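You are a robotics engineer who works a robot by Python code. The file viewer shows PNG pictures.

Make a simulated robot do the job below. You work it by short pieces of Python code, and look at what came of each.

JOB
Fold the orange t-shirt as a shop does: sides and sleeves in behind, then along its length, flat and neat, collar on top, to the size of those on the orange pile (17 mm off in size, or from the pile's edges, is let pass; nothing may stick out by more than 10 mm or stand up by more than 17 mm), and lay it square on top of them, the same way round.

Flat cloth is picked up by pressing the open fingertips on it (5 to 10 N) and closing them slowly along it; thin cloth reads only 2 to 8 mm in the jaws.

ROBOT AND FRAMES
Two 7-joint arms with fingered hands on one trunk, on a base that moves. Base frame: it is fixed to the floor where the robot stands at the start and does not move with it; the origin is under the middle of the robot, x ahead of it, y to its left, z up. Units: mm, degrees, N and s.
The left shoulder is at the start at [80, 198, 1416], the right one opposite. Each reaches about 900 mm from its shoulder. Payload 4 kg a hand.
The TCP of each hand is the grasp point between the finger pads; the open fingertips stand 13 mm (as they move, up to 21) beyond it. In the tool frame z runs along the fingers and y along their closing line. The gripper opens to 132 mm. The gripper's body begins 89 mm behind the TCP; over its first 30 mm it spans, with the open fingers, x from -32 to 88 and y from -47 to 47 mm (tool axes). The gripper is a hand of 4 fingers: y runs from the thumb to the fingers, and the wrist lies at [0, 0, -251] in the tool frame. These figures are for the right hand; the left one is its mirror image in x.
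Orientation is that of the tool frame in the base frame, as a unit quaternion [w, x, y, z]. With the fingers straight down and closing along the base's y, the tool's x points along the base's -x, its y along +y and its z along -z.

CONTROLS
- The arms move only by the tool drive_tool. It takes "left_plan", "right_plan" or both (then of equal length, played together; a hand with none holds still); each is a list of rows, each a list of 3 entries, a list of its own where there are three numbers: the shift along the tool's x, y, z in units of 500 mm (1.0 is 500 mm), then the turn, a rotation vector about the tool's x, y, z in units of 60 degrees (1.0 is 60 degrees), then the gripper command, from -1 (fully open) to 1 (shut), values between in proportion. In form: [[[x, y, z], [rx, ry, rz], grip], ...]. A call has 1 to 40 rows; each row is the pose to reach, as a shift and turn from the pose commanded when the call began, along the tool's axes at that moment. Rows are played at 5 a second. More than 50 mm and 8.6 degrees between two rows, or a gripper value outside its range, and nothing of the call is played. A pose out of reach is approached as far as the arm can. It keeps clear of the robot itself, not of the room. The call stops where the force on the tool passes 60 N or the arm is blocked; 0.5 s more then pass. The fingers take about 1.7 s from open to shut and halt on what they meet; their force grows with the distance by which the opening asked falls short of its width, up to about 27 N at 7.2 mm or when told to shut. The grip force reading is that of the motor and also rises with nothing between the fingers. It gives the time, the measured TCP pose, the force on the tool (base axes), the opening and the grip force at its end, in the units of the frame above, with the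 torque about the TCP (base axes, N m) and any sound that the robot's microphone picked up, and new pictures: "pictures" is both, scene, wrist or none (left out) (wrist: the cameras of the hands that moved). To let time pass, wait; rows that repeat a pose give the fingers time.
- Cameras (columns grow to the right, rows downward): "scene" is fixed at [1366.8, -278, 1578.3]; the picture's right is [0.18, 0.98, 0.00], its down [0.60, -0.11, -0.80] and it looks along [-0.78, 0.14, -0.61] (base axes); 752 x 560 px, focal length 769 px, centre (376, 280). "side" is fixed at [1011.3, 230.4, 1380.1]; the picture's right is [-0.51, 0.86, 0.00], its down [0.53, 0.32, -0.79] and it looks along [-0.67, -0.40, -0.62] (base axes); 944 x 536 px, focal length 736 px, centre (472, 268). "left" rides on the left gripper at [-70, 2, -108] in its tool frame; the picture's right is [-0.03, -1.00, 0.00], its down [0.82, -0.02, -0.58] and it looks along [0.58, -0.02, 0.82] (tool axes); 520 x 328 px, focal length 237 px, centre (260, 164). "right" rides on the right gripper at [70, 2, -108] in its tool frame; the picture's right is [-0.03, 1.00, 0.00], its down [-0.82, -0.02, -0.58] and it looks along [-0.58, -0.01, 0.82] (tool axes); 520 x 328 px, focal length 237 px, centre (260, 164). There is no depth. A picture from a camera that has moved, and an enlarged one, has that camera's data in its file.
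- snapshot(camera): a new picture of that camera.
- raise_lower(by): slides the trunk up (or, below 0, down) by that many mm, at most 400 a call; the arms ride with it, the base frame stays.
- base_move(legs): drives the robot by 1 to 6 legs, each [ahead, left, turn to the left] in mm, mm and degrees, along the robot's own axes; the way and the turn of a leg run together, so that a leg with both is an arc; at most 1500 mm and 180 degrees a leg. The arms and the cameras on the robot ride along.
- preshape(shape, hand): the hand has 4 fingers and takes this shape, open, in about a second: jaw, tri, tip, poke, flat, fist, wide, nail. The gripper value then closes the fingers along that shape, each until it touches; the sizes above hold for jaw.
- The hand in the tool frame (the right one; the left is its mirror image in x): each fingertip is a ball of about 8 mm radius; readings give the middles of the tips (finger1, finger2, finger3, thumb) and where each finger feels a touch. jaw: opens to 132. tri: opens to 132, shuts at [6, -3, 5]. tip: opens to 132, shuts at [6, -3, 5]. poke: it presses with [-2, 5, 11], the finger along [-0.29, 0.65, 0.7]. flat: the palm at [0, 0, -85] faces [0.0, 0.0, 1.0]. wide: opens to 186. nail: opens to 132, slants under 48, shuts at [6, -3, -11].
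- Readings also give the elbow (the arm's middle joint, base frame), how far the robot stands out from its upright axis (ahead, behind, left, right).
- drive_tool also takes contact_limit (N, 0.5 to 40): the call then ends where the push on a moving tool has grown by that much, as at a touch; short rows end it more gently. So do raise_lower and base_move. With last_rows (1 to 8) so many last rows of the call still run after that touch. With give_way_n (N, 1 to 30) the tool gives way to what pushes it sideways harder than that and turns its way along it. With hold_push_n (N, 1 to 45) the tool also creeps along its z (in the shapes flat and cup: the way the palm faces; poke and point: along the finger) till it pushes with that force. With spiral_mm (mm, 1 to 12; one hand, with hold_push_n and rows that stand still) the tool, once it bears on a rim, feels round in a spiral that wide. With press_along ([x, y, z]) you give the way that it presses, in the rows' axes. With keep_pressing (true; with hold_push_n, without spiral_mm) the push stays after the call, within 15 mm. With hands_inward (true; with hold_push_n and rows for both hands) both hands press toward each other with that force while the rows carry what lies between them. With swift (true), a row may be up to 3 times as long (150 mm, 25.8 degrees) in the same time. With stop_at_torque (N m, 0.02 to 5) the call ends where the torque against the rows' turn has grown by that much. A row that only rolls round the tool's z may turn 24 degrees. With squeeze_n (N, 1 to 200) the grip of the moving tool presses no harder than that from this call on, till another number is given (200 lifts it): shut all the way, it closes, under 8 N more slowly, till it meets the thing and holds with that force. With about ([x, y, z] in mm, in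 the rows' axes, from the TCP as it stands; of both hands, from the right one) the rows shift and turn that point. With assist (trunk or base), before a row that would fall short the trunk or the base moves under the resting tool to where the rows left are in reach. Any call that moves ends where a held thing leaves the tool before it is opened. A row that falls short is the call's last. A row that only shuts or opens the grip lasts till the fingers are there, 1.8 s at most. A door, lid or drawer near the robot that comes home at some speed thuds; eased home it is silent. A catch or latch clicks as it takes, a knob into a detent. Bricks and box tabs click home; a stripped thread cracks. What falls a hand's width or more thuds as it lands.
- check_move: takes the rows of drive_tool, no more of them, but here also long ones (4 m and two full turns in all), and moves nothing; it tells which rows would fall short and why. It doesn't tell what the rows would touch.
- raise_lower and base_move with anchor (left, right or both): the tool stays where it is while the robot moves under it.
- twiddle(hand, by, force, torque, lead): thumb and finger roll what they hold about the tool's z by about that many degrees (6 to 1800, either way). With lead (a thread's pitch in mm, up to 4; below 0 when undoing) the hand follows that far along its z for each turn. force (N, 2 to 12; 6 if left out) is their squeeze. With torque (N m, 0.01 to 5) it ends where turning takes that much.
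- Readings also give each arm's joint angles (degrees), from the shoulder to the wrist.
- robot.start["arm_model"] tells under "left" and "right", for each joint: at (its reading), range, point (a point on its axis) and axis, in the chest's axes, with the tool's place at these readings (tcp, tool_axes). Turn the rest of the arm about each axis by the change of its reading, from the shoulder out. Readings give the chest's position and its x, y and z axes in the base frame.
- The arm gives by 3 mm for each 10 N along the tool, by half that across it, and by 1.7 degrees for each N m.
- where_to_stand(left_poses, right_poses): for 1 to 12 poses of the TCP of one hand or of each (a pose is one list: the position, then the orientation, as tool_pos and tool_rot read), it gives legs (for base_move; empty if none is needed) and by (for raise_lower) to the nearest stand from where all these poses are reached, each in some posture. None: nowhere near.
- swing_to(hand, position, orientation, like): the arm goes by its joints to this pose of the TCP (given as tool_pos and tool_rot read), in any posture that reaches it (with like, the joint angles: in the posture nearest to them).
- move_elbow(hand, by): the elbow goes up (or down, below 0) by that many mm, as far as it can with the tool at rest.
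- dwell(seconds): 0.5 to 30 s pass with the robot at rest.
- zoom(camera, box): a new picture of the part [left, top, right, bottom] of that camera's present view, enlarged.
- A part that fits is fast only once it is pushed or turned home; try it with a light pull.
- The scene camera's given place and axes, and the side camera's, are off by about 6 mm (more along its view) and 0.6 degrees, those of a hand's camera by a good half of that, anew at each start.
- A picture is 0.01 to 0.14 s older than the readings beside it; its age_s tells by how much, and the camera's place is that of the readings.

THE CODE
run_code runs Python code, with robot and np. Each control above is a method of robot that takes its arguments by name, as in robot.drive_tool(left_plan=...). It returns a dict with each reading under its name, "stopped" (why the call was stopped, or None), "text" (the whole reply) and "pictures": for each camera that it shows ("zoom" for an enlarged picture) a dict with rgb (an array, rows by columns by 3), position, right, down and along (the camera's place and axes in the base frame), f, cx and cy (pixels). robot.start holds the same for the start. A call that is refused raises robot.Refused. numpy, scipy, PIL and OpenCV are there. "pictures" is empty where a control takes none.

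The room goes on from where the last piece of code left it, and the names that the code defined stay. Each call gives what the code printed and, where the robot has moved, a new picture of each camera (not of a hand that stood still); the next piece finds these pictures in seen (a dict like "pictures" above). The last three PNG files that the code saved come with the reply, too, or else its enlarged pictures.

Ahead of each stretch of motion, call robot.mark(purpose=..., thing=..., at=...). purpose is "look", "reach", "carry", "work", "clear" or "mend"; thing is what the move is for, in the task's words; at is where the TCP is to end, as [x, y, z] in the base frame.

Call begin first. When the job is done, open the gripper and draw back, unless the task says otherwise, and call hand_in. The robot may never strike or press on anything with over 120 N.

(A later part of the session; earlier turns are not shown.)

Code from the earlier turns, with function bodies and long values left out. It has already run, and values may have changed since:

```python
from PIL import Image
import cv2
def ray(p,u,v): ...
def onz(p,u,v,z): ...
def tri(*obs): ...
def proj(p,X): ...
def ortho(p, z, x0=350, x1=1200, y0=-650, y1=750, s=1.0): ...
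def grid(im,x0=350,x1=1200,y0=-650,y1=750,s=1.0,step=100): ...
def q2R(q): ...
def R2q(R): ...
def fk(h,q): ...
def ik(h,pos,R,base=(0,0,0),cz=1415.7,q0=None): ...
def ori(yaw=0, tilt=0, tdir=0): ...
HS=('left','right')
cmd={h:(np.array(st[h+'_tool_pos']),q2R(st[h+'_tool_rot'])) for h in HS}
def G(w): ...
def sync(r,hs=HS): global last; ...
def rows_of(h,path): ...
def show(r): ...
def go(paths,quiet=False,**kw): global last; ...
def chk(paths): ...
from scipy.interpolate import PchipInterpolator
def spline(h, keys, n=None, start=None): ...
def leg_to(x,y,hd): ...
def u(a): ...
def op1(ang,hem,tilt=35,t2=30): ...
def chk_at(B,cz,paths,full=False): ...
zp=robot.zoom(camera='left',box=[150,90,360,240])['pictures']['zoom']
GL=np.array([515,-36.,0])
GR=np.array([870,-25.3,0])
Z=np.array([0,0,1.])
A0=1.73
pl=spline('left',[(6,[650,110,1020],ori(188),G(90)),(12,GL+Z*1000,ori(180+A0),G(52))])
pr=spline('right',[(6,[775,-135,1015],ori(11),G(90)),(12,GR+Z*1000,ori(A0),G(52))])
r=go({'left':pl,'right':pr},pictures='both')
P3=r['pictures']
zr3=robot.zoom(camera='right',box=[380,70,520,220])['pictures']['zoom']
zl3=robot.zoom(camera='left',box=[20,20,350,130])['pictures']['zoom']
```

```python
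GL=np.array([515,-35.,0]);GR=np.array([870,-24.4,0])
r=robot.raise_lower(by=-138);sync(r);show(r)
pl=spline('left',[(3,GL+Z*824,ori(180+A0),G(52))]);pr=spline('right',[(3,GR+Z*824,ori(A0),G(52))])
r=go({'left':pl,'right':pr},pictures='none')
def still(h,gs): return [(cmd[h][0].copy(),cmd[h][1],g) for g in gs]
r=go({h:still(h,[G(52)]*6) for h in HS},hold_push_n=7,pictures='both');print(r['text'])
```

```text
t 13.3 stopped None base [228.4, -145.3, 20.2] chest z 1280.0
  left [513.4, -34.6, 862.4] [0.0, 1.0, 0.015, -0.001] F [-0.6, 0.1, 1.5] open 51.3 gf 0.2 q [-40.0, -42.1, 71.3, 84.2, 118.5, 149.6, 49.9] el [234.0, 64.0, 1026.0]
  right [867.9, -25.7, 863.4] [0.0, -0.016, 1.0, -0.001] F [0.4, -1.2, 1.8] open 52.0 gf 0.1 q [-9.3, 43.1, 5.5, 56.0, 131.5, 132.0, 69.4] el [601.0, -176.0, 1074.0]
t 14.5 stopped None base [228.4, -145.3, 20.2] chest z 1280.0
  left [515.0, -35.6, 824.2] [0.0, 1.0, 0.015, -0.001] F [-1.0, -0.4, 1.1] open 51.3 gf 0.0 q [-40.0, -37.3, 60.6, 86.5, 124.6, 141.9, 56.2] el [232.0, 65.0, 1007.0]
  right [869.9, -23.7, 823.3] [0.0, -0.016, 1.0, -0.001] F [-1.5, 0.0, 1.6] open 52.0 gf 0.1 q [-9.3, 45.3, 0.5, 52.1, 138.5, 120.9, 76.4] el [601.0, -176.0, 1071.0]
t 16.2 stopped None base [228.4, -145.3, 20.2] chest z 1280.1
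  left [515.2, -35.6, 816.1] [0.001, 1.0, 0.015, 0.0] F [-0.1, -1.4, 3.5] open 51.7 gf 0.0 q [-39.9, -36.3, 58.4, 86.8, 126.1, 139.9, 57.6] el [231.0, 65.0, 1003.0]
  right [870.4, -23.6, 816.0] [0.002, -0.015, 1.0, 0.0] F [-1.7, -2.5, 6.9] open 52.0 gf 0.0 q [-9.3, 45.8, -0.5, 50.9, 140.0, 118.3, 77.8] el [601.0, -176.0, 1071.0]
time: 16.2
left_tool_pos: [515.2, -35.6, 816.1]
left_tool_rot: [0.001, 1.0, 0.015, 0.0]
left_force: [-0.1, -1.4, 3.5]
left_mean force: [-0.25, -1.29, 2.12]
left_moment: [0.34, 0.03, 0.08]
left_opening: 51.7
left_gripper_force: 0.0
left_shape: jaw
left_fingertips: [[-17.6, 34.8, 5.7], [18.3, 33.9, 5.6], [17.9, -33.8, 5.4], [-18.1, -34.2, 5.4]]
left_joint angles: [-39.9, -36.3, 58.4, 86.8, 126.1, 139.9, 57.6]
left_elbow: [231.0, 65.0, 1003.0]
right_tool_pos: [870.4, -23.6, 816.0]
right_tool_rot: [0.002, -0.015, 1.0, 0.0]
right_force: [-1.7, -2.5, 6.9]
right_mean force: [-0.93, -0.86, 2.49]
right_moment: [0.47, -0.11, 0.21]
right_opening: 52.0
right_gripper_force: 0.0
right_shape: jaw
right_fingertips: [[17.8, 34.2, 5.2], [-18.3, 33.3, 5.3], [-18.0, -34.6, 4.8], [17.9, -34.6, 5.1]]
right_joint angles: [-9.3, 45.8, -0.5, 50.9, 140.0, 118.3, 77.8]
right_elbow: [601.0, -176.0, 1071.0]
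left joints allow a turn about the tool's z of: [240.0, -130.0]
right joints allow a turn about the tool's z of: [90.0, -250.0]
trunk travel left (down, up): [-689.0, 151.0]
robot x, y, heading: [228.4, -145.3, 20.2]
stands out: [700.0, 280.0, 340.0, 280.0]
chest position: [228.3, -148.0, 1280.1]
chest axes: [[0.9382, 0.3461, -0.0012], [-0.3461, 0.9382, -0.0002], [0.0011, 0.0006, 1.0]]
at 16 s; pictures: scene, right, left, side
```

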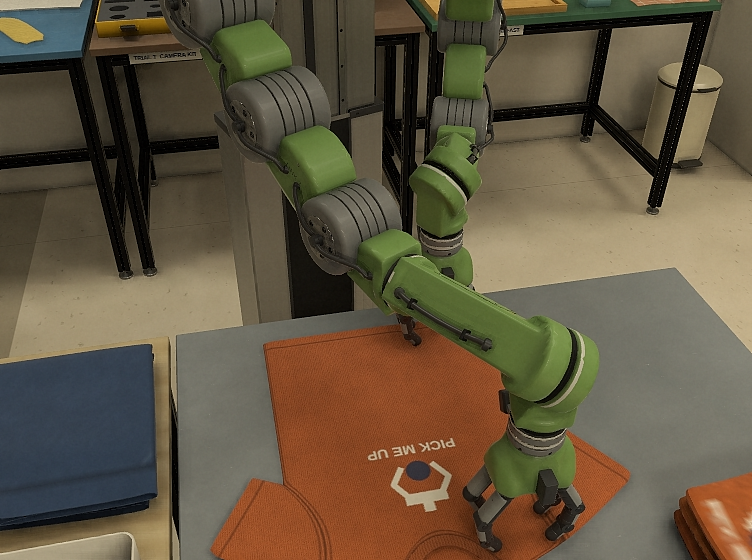

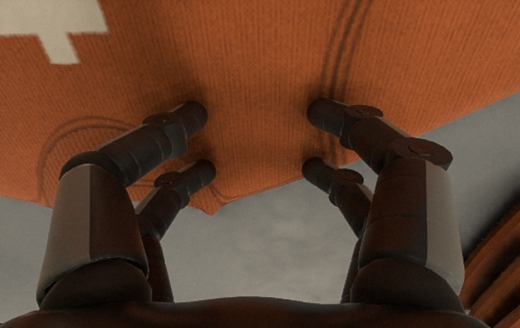

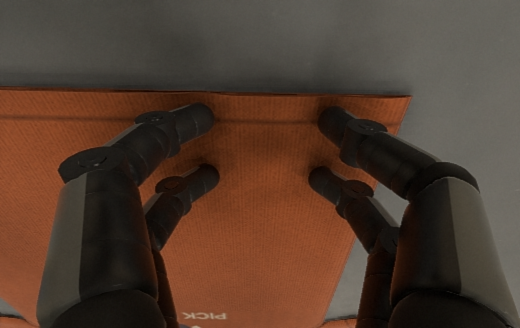

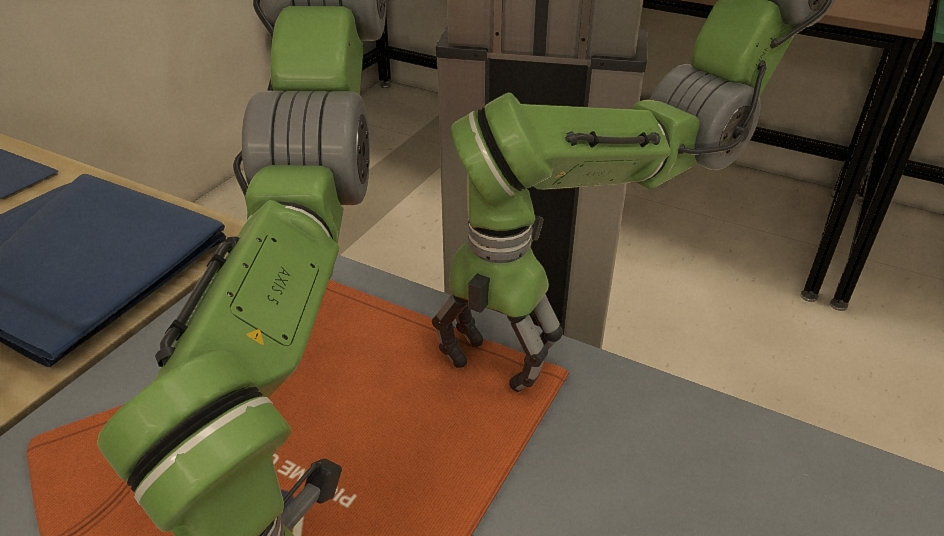

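```python
robot.mark(purpose='work',thing='orange t-shirt, pinch the left fold line',at=[870,-24,815])
gs=[G(52)]*4+[G(w) for w in np.linspace(48,0,13)]+[1.0]*2
r=go({h:still(h,gs) for h in HS},hold_push_n=7.5,pictures='both')
for k in r:
    if 'touch' in k or 'fingertips' in k: print(k,r[k])
```

```text
t 25.7 stopped None base [228.4, -145.3, 20.2] chest z 1280.1
  left [515.8, -35.7, 813.9] [0.001, 1.0, 0.015, 0.003] F [-2.2, 0.2, 8.0] open 11.0 gf 27.1 q [-39.9, -35.9, 57.5, 87.2, 126.6, 139.1, 58.0] el [231.0, 65.0, 1001.0]
  right [870.7, -23.4, 814.4] [0.002, -0.016, 1.0, -0.001] F [-1.0, -0.6, 7.5] open 9.4 gf 26.9 q [-9.3, 46.1, -0.7, 50.3, 140.3, 117.5, 78.3] el [602.0, -175.0, 1072.0]
left_fingertips [[-17.9, 7.2, 2.1], [18.1, 8.5, 3.6], [18.4, -9.1, 3.3], [-18.2, -8.5, 3.0]]
right_fingertips [[17.8, 6.5, 3.0], [-17.6, 8.7, 2.7], [-17.8, -8.1, 2.8], [19.4, -8.7, 3.8]]
at 26 s; pictures: scene, right, left, side
```

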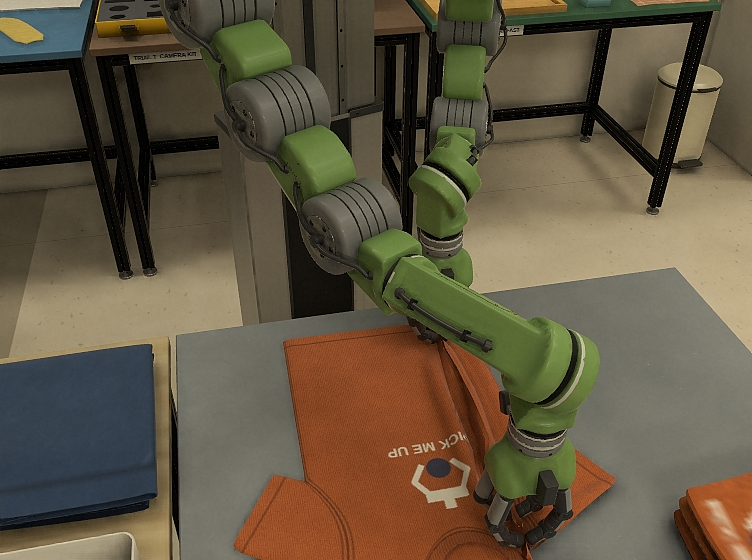

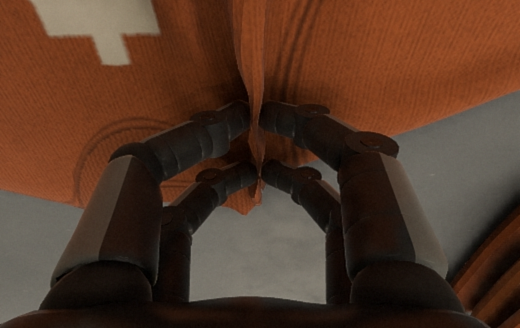

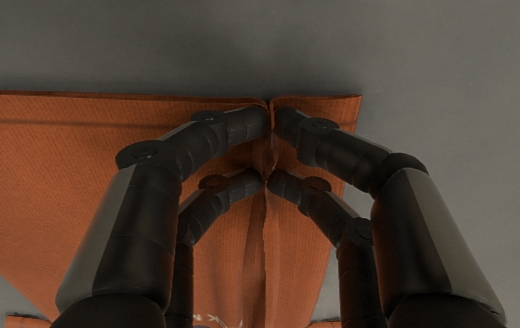

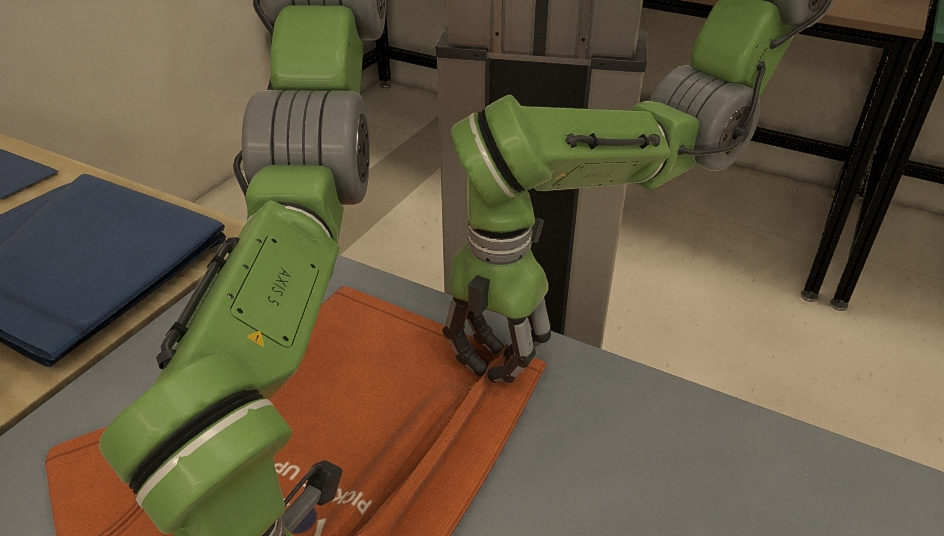

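```python
z=robot.zoom(camera='left',box=[210,75,370,175])
z=robot.zoom(camera='right',box=[190,100,330,225])
def rigid_path(keys,sep):
    # keys: row, midpoint, axis heading (hem->collar), tilt; returns both hands' paths
    T=[k[0] for k in keys];t=np.arange(1,T[-1]+1)
    M=PchipInterpolator(T,np.array([k[1] for k in keys],float))(t);an=PchipInterpolator(T,[k[2] for k in keys])(t);ti=PchipInterpolator(T,[k[3] for k in keys])(t)
    L=[(M[i]-u(an[i])*sep/2,ori(180+an[i],ti[i],an[i]+270),1.0) for i in range(len(t))]
    R=[(M[i]+u(an[i])*sep/2,ori(an[i],ti[i],an[i]+270),1.0) for i in range(len(t))]
    for n,P in (('L',L),('R',R)):
        print(n,'max step',np.linalg.norm(np.diff([p[0] for p in P],axis=0),axis=1).max().round(1),max(np.degrees((a[1].inv()*b[1]).magnitude()) for a,b in zip(P,P[1:])).round(1),'end',P[-1][0].round(0))
    return {'left':L,'right':R}
M0=(cmd['left'][0]+cmd['right'][0])/2;sep=np.linalg.norm(cmd['left'][0]-cmd['right'][0]);print(M0,sep)
ANG=-65;nrm=u(ANG+90)
Mend=np.array([500,70,0.])+u(ANG)*sep/2
Mh=Mend+nrm*365
print(Mend,Mh)
up=rigid_path([(0,M0,A0,0),(4,[M0[0],M0[1]-3,860],A0,0),(12,[M0[0]+25,M0[1]-10,1010],-12,15),(20,[Mh[0]-70,Mh[1]-25,1140],-45,38),(27,Mh+Z*1178,ANG,48)],sep)
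chk(up)
```

```text
[693.25 -29.55 814.15] 355.1134325817598
[575.0387108  -90.92103462   0.        ] [905.84105307  63.33463092   0.        ]
L max step 40.4 5.7 end [ 831.  224. 1178.]
R max step 22.1 5.7 end [ 981.  -98. 1178.]
left hand would fall short: row 9, 10, 11, 12, 13, 14, 15, 16, 17, 18, 19, 20, 21 (row 9: joint 3, 6 at its end (1 is at the shoulder); short by 17.0 mm and 2.0 degrees; another posture of the arm reaches the last pose; with assist the robot looks for a place from which the rows are in reach)
left fingertips at the last pose, as now bent (base frame): [[820.0, 239.0, 1168.0], [836.0, 206.0, 1167.0], [846.0, 211.0, 1179.0], [831.0, 243.0, 1180.0]]
right fingertips at the last pose, as now bent (base frame): [[980.0, -80.0, 1177.0], [996.0, -112.0, 1179.0], [986.0, -117.0, 1166.0], [970.0, -83.0, 1166.0]]
at 26 s; pictures: scene, side, 038_zoom.png, 039_zoom.png
```

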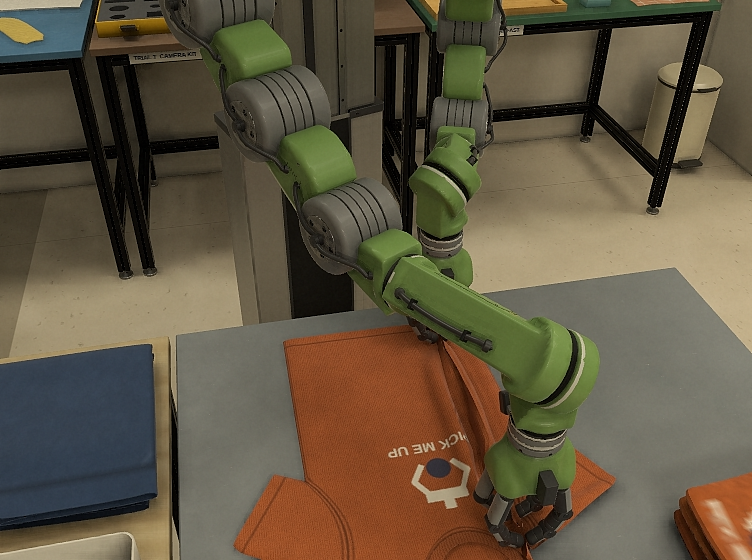

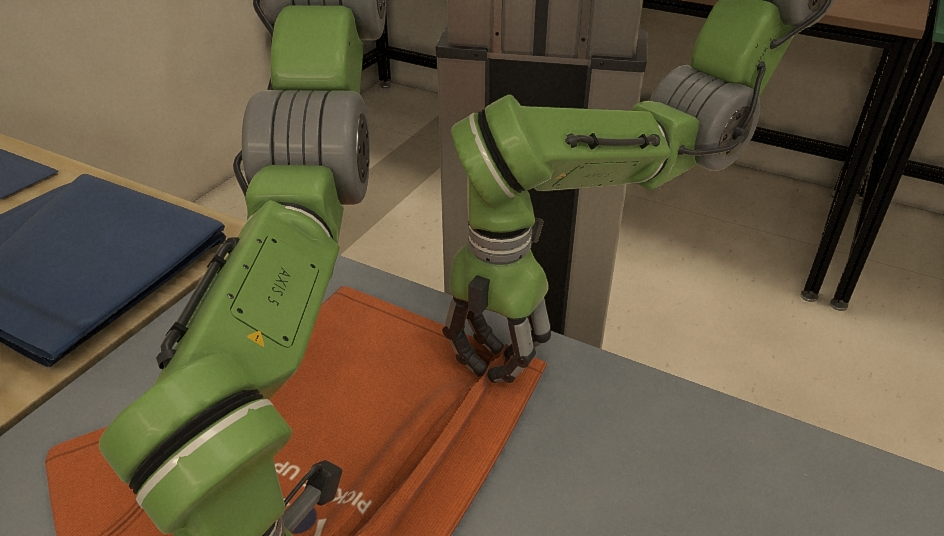

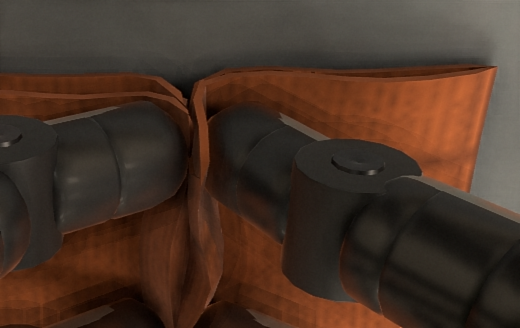

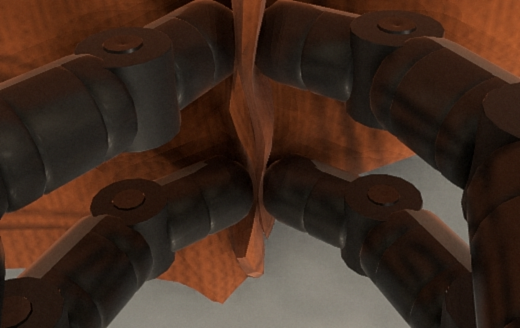

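```python
def chk2(paths):
    r=robot.check_move(**{h+'_plan':rows_of(h,p) for h,p in paths.items()})
    d={k:str(v)[:400] for k,v in r.items() if 'short' in k};print(d or 'ok');return not d
up=rigid_path([(0,M0,A0,0),(4,[M0[0],M0[1]-2,865],A0,0),(9,[M0[0]+20,M0[1]+5,935],-8,8),(16,[M0[0]+95,M0[1]+35,1020],-36,28),(23,[Mh[0]-35,Mh[1]-10,1115],-58,43),(30,Mh+Z*1178,ANG,48)],sep)
chk2(up)
dn=rigid_path([(0,Mh+Z*1178,ANG,48),(3,Mend+nrm*320+Z*1090,ANG,46),(6,Mend+nrm*190+Z*980,ANG,40),(10,Mend+Z*830,ANG,25)],sep)
chk2({h:up[h]+dn[h] for h in HS})
```

```text
L max step 30.6 5.5 end [ 831.  224. 1178.]
R max step 16.2 5.5 end [ 981.  -98. 1178.]
{'left hand would fall short': 'row 11, 12 (row 11: joint 3, 6 at its end (1 is at the shoulder); short by 23.0 mm and 5.0 degrees; another posture of the arm reaches the last pose; with assist the robot looks for a place from which the rows are in reach)'}
L max step 62.1 4.5 end [500.  70. 830.]
R max step 62.1 4.5 end [ 650. -252.  830.]
{'left hand would fall short': 'row 11, 12 (row 11: joint 3, 6 at its end (1 is at the shoulder); short by 23.0 mm and 5.0 degrees; another posture of the arm reaches the last pose; with assist the robot looks for a place from which the rows are in reach)', 'right hand would fall short': "row 40 (row 40: the arm would meet the robot's body; short by 13.0 mm and 1.0 degrees; the last pose is in reach with the trunk moved by -50.0 mm; with assist the robot looks for a place from which the rows are in reach)"}
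at 26 s; pictures: scene, side
```

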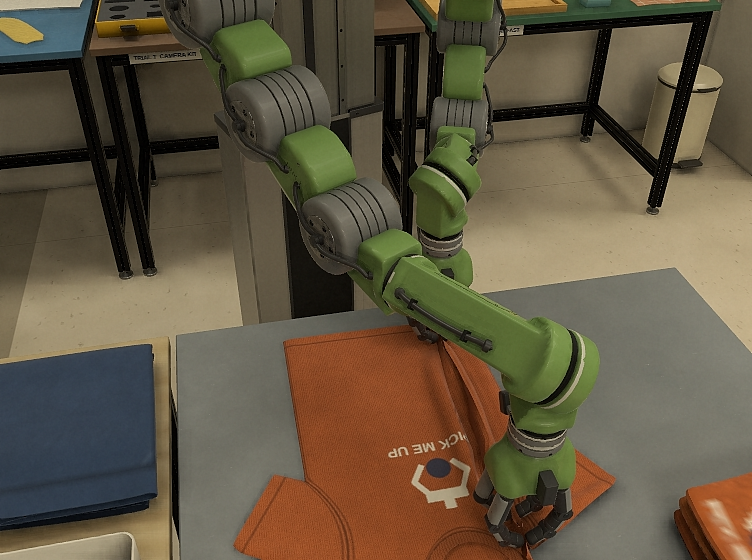

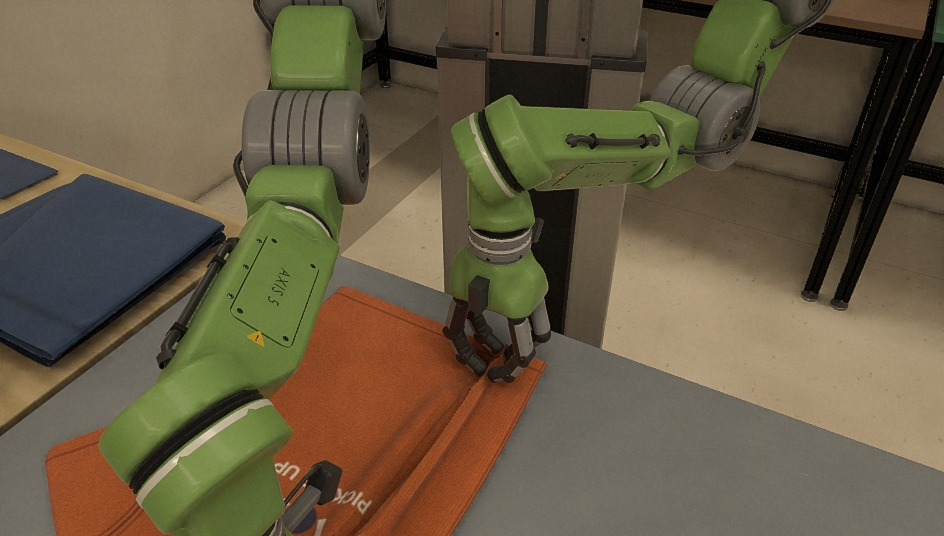

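```python
up=rigid_path([(0,M0,A0,0),(4,[M0[0]+2,M0[1]-2,860],A0,0),(9,[M0[0]+25,M0[1]+10,918],-10,10),(16,[M0[0]+100,M0[1]+40,1000],-38,30),(23,[Mh[0]-35,Mh[1]-10,1105],-58,43),(31,Mh+Z*1180,ANG,48)],sep)
if chk2(up):
    robot.mark(purpose='work',thing='orange t-shirt, lift by the fold line to turn it face down',at=up['right'][-1][0].round(0).tolist())
    r=go(up,pictures='both');sync(r)
```

```text
L max step 29.7 5.4 end [ 831.  224. 1180.]
R max step 17.1 5.4 end [ 981.  -98. 1180.]
ok
t 32.9 stopped None base [228.4, -145.3, 20.2] chest z 1280.7
  left [830.6, 223.5, 1177.0] [-0.341, 0.772, -0.491, 0.217] F [-0.3, -0.7, 0.0] open 10.4 gf 27.3 q [-9.7, 13.5, 70.3, 56.8, 131.3, 114.6, -28.7] el [440.0, 103.0, 1135.0]
  right [981.1, -99.7, 1175.4] [0.215, 0.491, 0.771, 0.343] F [-0.9, 0.9, 1.5] open 9.0 gf 27.1 q [4.2, 40.4, 19.6, 90.1, 141.2, 128.1, 129.8] el [632.0, -231.0, 1100.0]
at 33 s; pictures: scene, right, left, side
```

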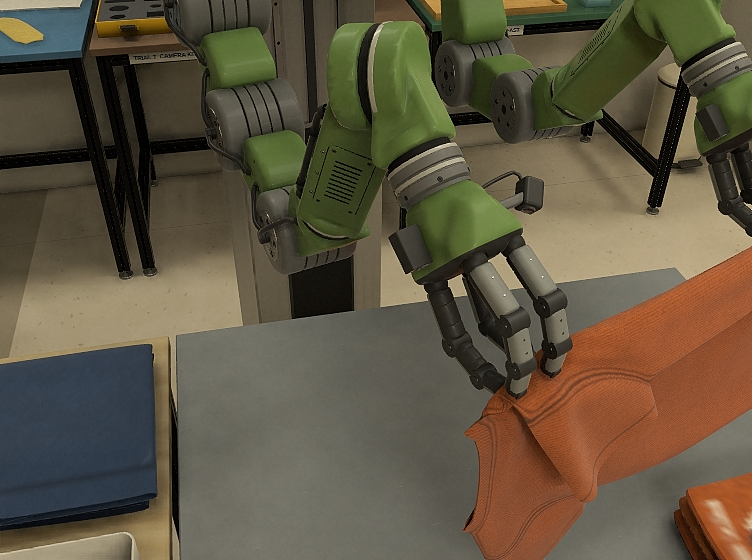

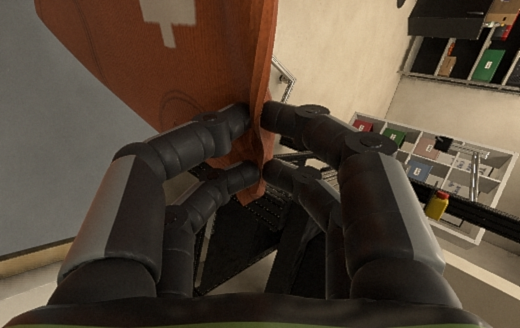

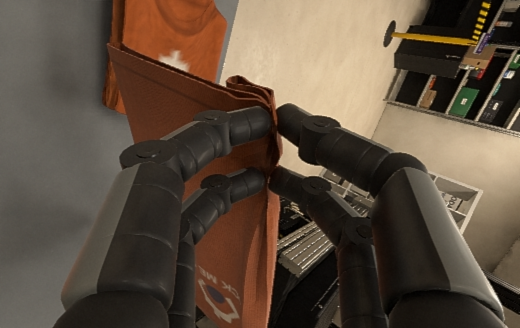

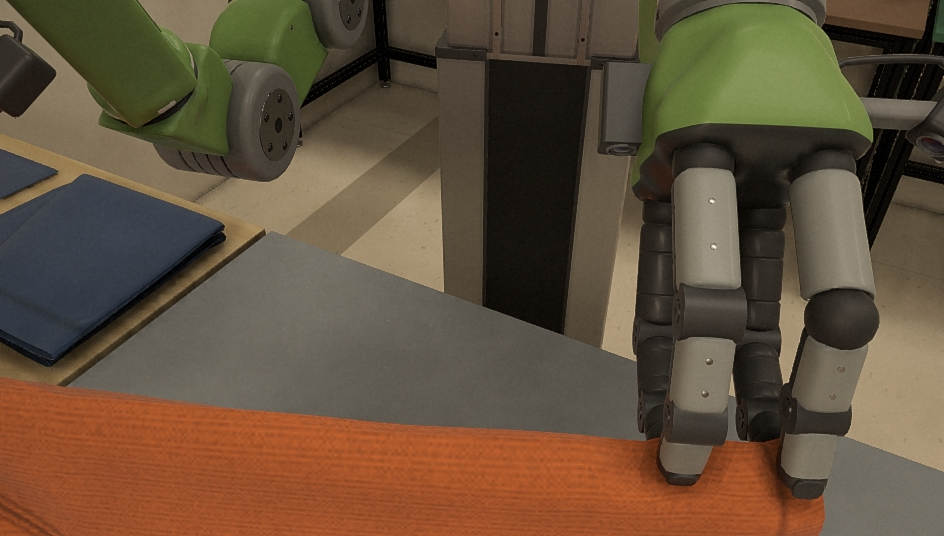

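```python
z=robot.zoom(camera='scene',box=[440,320,752,560])
z=robot.zoom(camera='right',box=[0,0,320,200])
z=robot.zoom(camera='left',box=[90,30,330,180])
Mc=(cmd['left'][0]+cmd['right'][0])/2;print(Mc,np.linalg.norm(cmd['left'][0]-cmd['right'][0]))
dn=rigid_path([(0,Mc,ANG,48),(3,Mend+nrm*350+Z*1150,ANG,47),(8,Mend+nrm*265+Z*1075,ANG,44),(16,Mend+nrm*130+Z*945,ANG,35),(23,Mend+nrm*30+Z*852,ANG,25),(26,Mend+Z*830,ANG,22)],sep)
chk2(dn)
```

```text
[ 905.85   61.9  1176.2 ] 356.52636648640726
L max step 26.0 1.5 end [500.  70. 830.]
R max step 26.0 1.5 end [ 650. -252.  830.]
ok
at 33 s; pictures: scene, side, 048_zoom.png, 049_zoom.png, 050_zoom.png
```

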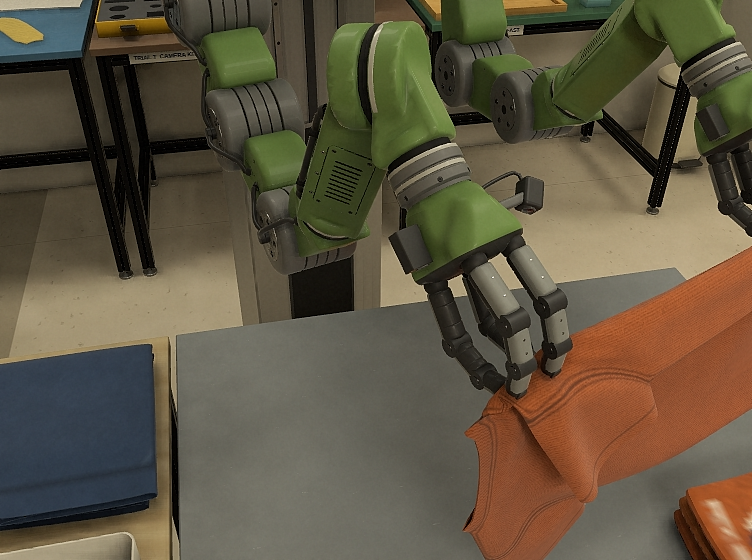

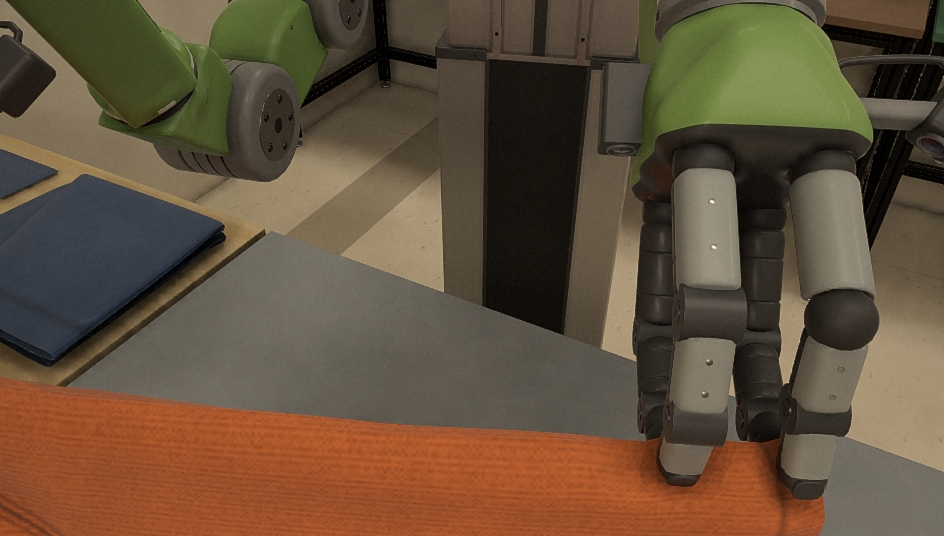

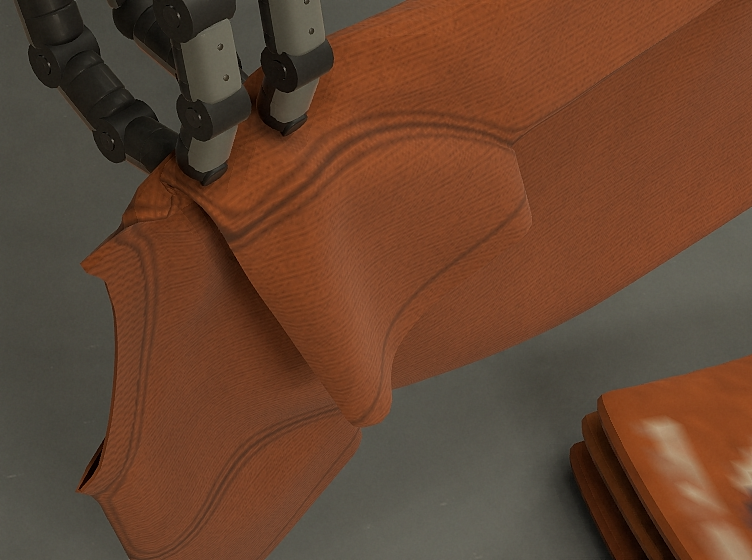

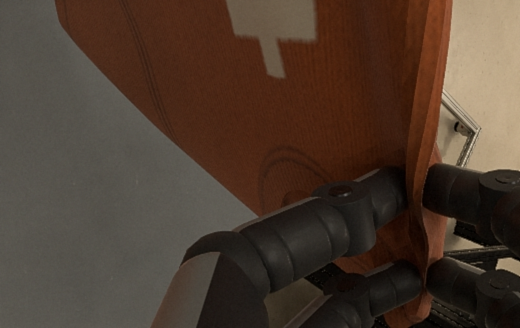

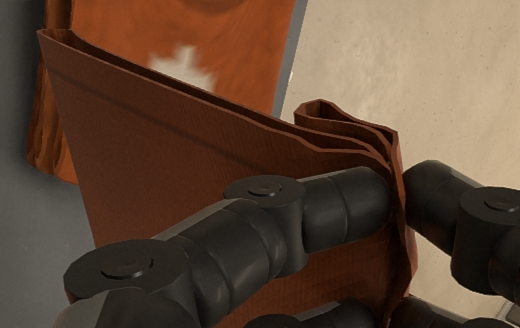

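```python
dn=rigid_path([(0,Mc,ANG,48),(3,Mend+nrm*352+Z*1140,ANG,47),(9,Mend+nrm*258+Z*1050,ANG,43),(17,Mend+nrm*130+Z*928,ANG,34),(24,Mend+nrm*32+Z*845,ANG,25),(28,Mend+Z*826,ANG,22)],sep+1)
if chk2(dn):
    robot.mark(purpose='work',thing='orange t-shirt, lay face down with the first side folded in',at=dn['right'][-1][0].round(0).tolist())
    r=go(dn,pictures='both')
```

```text
L max step 24.3 1.4 end [500.  70. 826.]
R max step 24.3 1.4 end [ 650. -252.  826.]
ok
t 40.0 stopped None base [228.4, -145.3, 20.2] chest z 1277.2
  left [500.7, 72.4, 824.7] [-0.165, 0.827, -0.528, 0.102] F [0.9, -0.4, 1.5] open 9.9 gf 26.7 q [-30.6, -54.1, 47.5, 112.6, 133.4, 106.3, 0.0] el [116.0, 86.0, 1008.0]
  right [650.2, -249.7, 825.2] [0.104, 0.53, 0.826, 0.16] F [-1.4, -0.1, 1.7] open 8.8 gf 26.5 q [15.0, -28.1, 10.3, 133.5, 148.2, 116.4, 123.6] el [275.0, -315.0, 958.0]
at 40 s; pictures: scene, right, left, side
```

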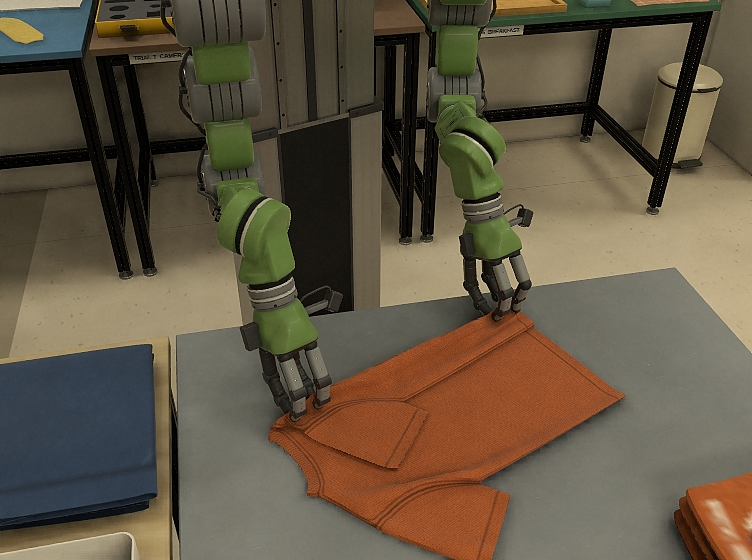

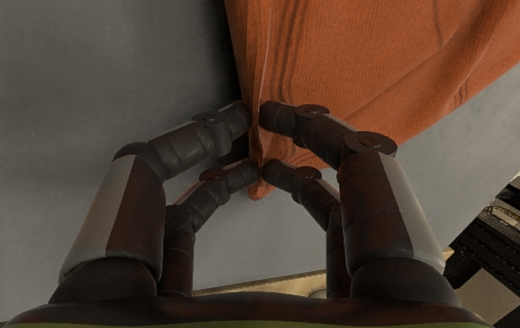

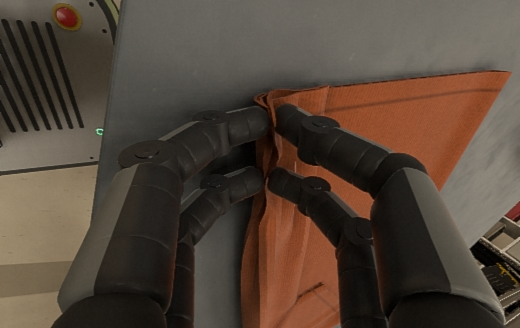

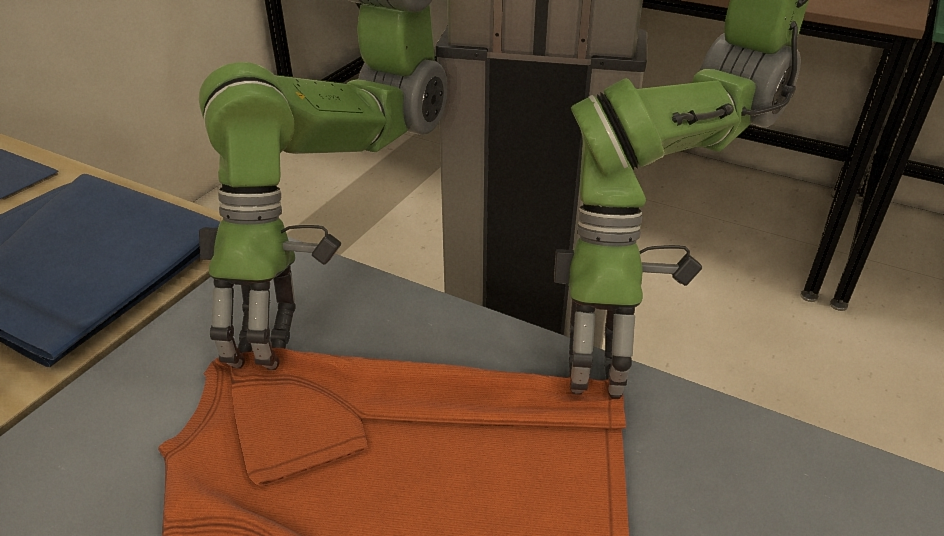

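```python
def orthoS(p,z,O,ang,s0,s1,n0,n1,sc=2.0,step=50,g=True):
    # top view in a turned frame: s to the right along heading ang, n up along heading ang+90
    a=u(ang);n=u(ang+90)
    Sg,Ng=np.meshgrid(np.arange(s0,s1,1/sc),np.arange(n1,n0,-1/sc))
    X=np.array([O[0],O[1],z],float)+Sg[...,None]*a+Ng[...,None]*n
    uv=proj(p,X).astype(np.float32)
    im=cv2.remap(p['rgb'],uv[...,0],uv[...,1],cv2.INTER_CUBIC)
    im=np.clip(255*(im/255.)**0.8*1.15,0,255).astype(np.uint8)
    if not g: return im
    ov=im.copy()
    for s in range(int(np.ceil(s0/step)*step),int(s1),step):
        c=int(round((s-s0)*sc));cv2.line(ov,(c,0),(c,im.shape[0]),(0,255,255),1);cv2.putText(im,str(s),(c+2,12),0,0.4,(255,255,0),1)
    for m in range(int(np.ceil(n0/step)*step),int(n1),step):
        r_=int(round((n1-m)*sc));cv2.line(ov,(0,r_),(im.shape[1],r_),(0,255,255),1);cv2.putText(im,str(m),(2,r_-2),0,0.4,(255,255,0),1)
    return cv2.addWeighted(im,0.8,ov,0.2,0)
O=np.array([500,70,0.])
def W(s,n,z): return O+u(ANG)*s+u(ANG+90)*n+Z*z
def SN(X): d=np.asarray(X,float)-O; return np.array([d@u(ANG),d@u(ANG+90),X[2]]).round(1)
zc=robot.zoom(camera='scene',box=[250,270,640,560])['pictures']['zoom']
zd=robot.zoom(camera='side',box=[140,320,660,536])['pictures']['zoom']
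Image.fromarray(orthoS(zc,806,O,ANG,-80,470,-60,370)).save('a.png')
Image.fromarray(zc['rgb']).save('b.png')
Image.fromarray(zd['rgb']).save('c.png')
```

```text
at 44 s; pictures: a.png, b.png, c.png
```

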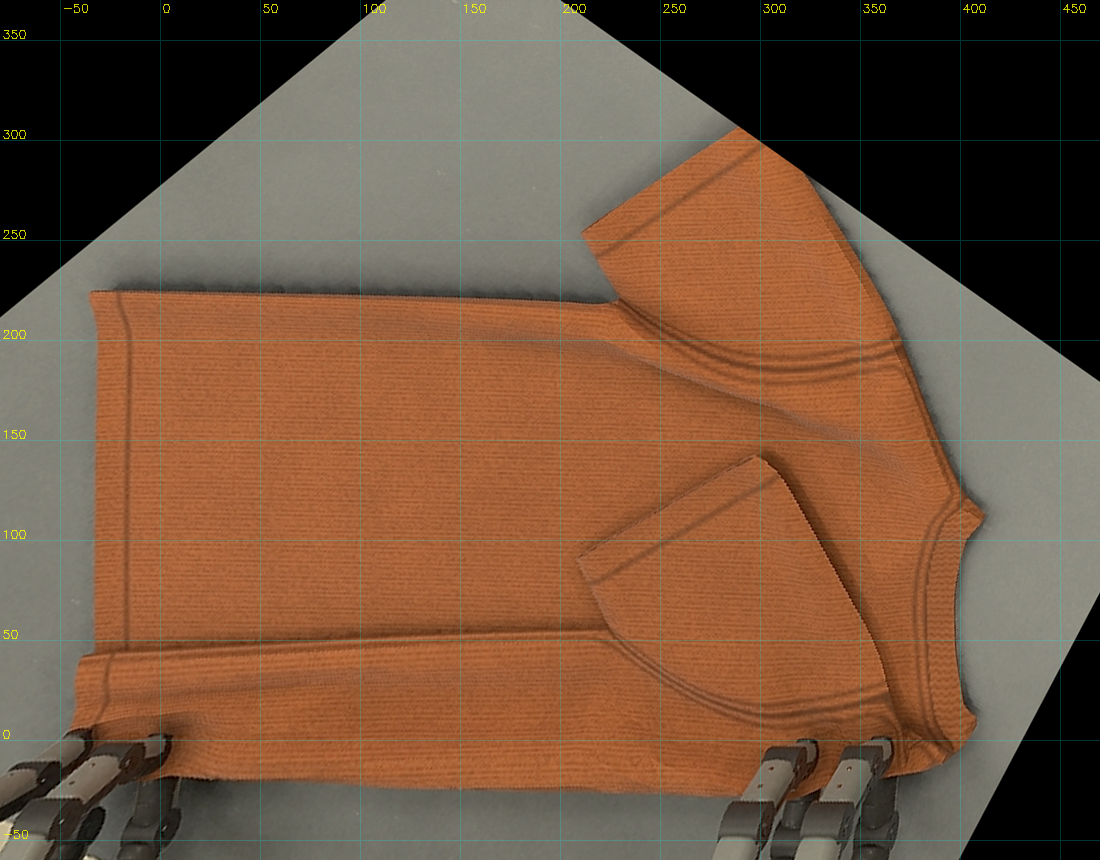

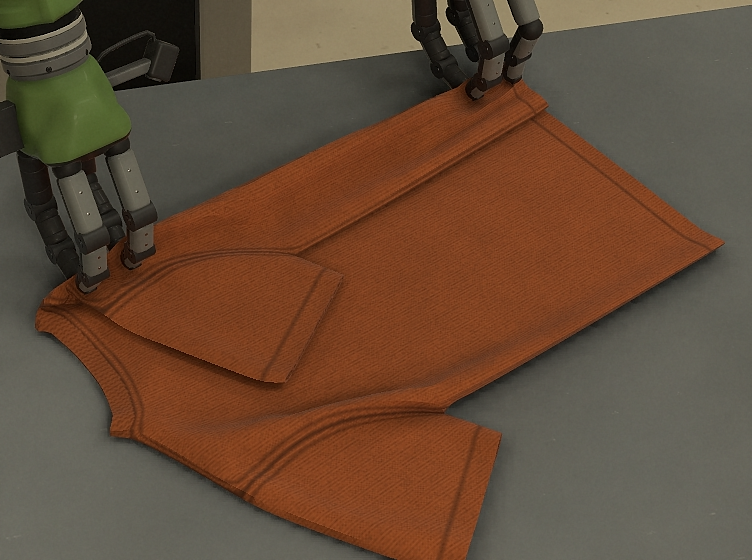

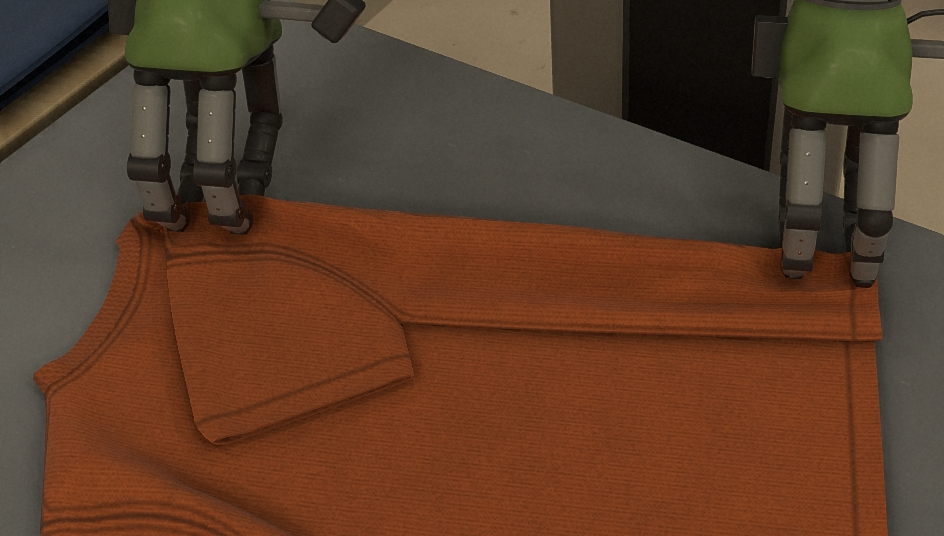

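```python
def HO(h,tilt=0,dyaw=0): return ori((180 if h=='left' else 0)+ANG+dyaw,tilt,ANG+270)
sL,sR=SN(cmd['left'][0])[0],SN(cmd['right'][0])[0];print(sL,sR)
seq=[(0,826,22,12),(-4,828,21,24),(-10,830,19,35),(-19,831,16,42),(-29,833,13,42),(-38,838,10,42),(-42,856,7,42),(-36,885,4,42),(-15,908,2,42),(20,918,0,42)]
paths={h:[(W(s,n,z),HO(h,t),G(w)) for n,z,t,w in seq] for h,s in (('left',sL),('right',sR))}
if chk2(paths):
    robot.mark(purpose='clear',thing='orange t-shirt, first side fold',at=paths['right'][-1][0].round(0).tolist())
    r=go(paths,pictures='both');P4=r['pictures']
    zc=robot.zoom(camera='scene',box=[240,270,640,560])['pictures']['zoom']
    zd=robot.zoom(camera='side',box=[140,300,660,536])['pictures']['zoom']
    Image.fromarray(orthoS(zc,806,O,ANG,-80,470,-60,370)).save('a.png')
    Image.fromarray(zc['rgb']).save('b.png')
    Image.fromarray(orthoS(zd,806,O,ANG,-80,470,-60,370)).save('c.png')
```

```text
-0.5 355.6
{'right hand would fall short': "row 8, 9, 10 (row 8: the arm would meet the robot's body; short by 10.0 mm and 1.0 degrees; the last pose is in reach with the trunk moved by 50.0 mm; with assist the robot looks for a place from which the rows are in reach)"}
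at 47 s; pictures: scene, side
```

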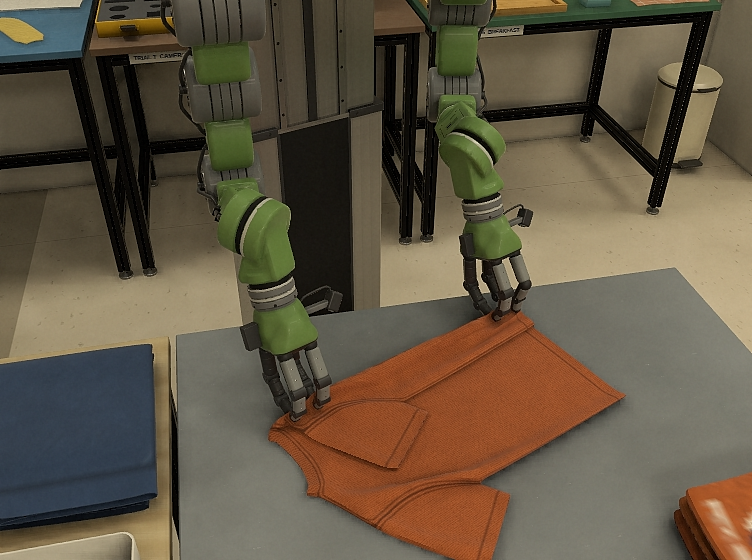

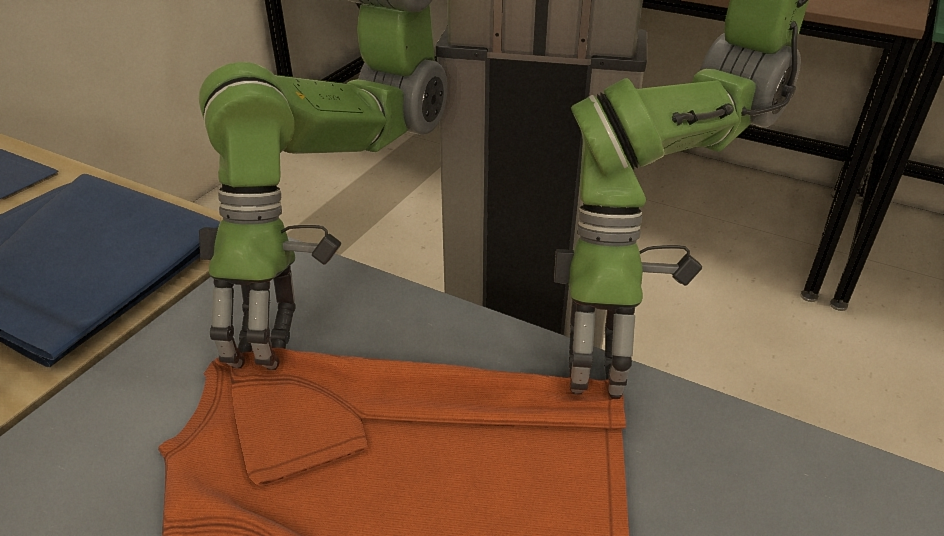

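```python
seq=[(0,826,22,12),(-4,828,21,24),(-10,830,19,35),(-19,831,16,42),(-29,833,13,42),(-37,838,10,42),(-38,850,7,42)]
paths={h:[(W(s,n,z),HO(h,t),G(w)) for n,z,t,w in seq] for h,s in (('left',sL),('right',sR))}
def look(tag=None,z=806,box=(-80,470,-60,370),sb=[240,270,640,560],db=[140,300,660,536]):
    global zc,zd
    zc=robot.zoom(camera='scene',box=sb)['pictures']['zoom']
    zd=robot.zoom(camera='side',box=db)['pictures']['zoom']
    Image.fromarray(orthoS(zc,z,O,ANG,*box)).save('a.png')
    Image.fromarray(zc['rgb']).save('b.png')
    Image.fromarray(orthoS(zd,z,O,ANG,*box)).save('c.png')
if chk2(paths):
    robot.mark(purpose='clear',thing='orange t-shirt, first side fold',at=(paths['right'][-1][0]+Z*60).round(0).tolist())
    r=go(paths,pictures='none')
    r=robot.raise_lower(by=60);sync(r);show(r)
    look()
```

```text
ok
t 52.2 stopped None base [228.4, -145.3, 20.2] chest z 1280.0
  left [466.5, 56.8, 848.0] [-0.054, 0.841, -0.537, 0.035] F [-1.2, -0.7, -0.5] open 40.9 gf 0.0 q [-26.2, -53.1, 55.5, 110.2, 125.7, 135.0, -20.8] el [143.0, 74.0, 1013.0]
  right [616.2, -265.6, 849.8] [0.036, 0.54, 0.839, 0.051] F [-1.3, 0.1, 2.0] open 40.7 gf 0.1 q [12.7, -29.1, 25.1, 127.0, 114.5, 156.7, 96.4] el [314.0, -314.0, 962.9]
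t 53.3 stopped None base [228.4, -145.3, 20.2] chest z 1341.0
  left [466.4, 56.5, 907.5] [-0.054, 0.841, -0.537, 0.035] F [-0.7, -0.5, 0.2] open 40.9 gf 0.0 q [-26.3, -52.8, 55.1, 110.3, 125.7, 134.9, -20.7] el [143.0, 74.0, 1073.0]
  right [616.2, -265.4, 908.9] [0.035, 0.54, 0.839, 0.052] F [-0.5, 1.3, 2.0] open 40.7 gf 0.1 q [12.6, -29.3, 25.3, 126.5, 115.5, 155.5, 97.5] el [313.0, -314.0, 1025.0]
at 53 s; pictures: scene, right, left, side, a.png, b.png, c.png
```

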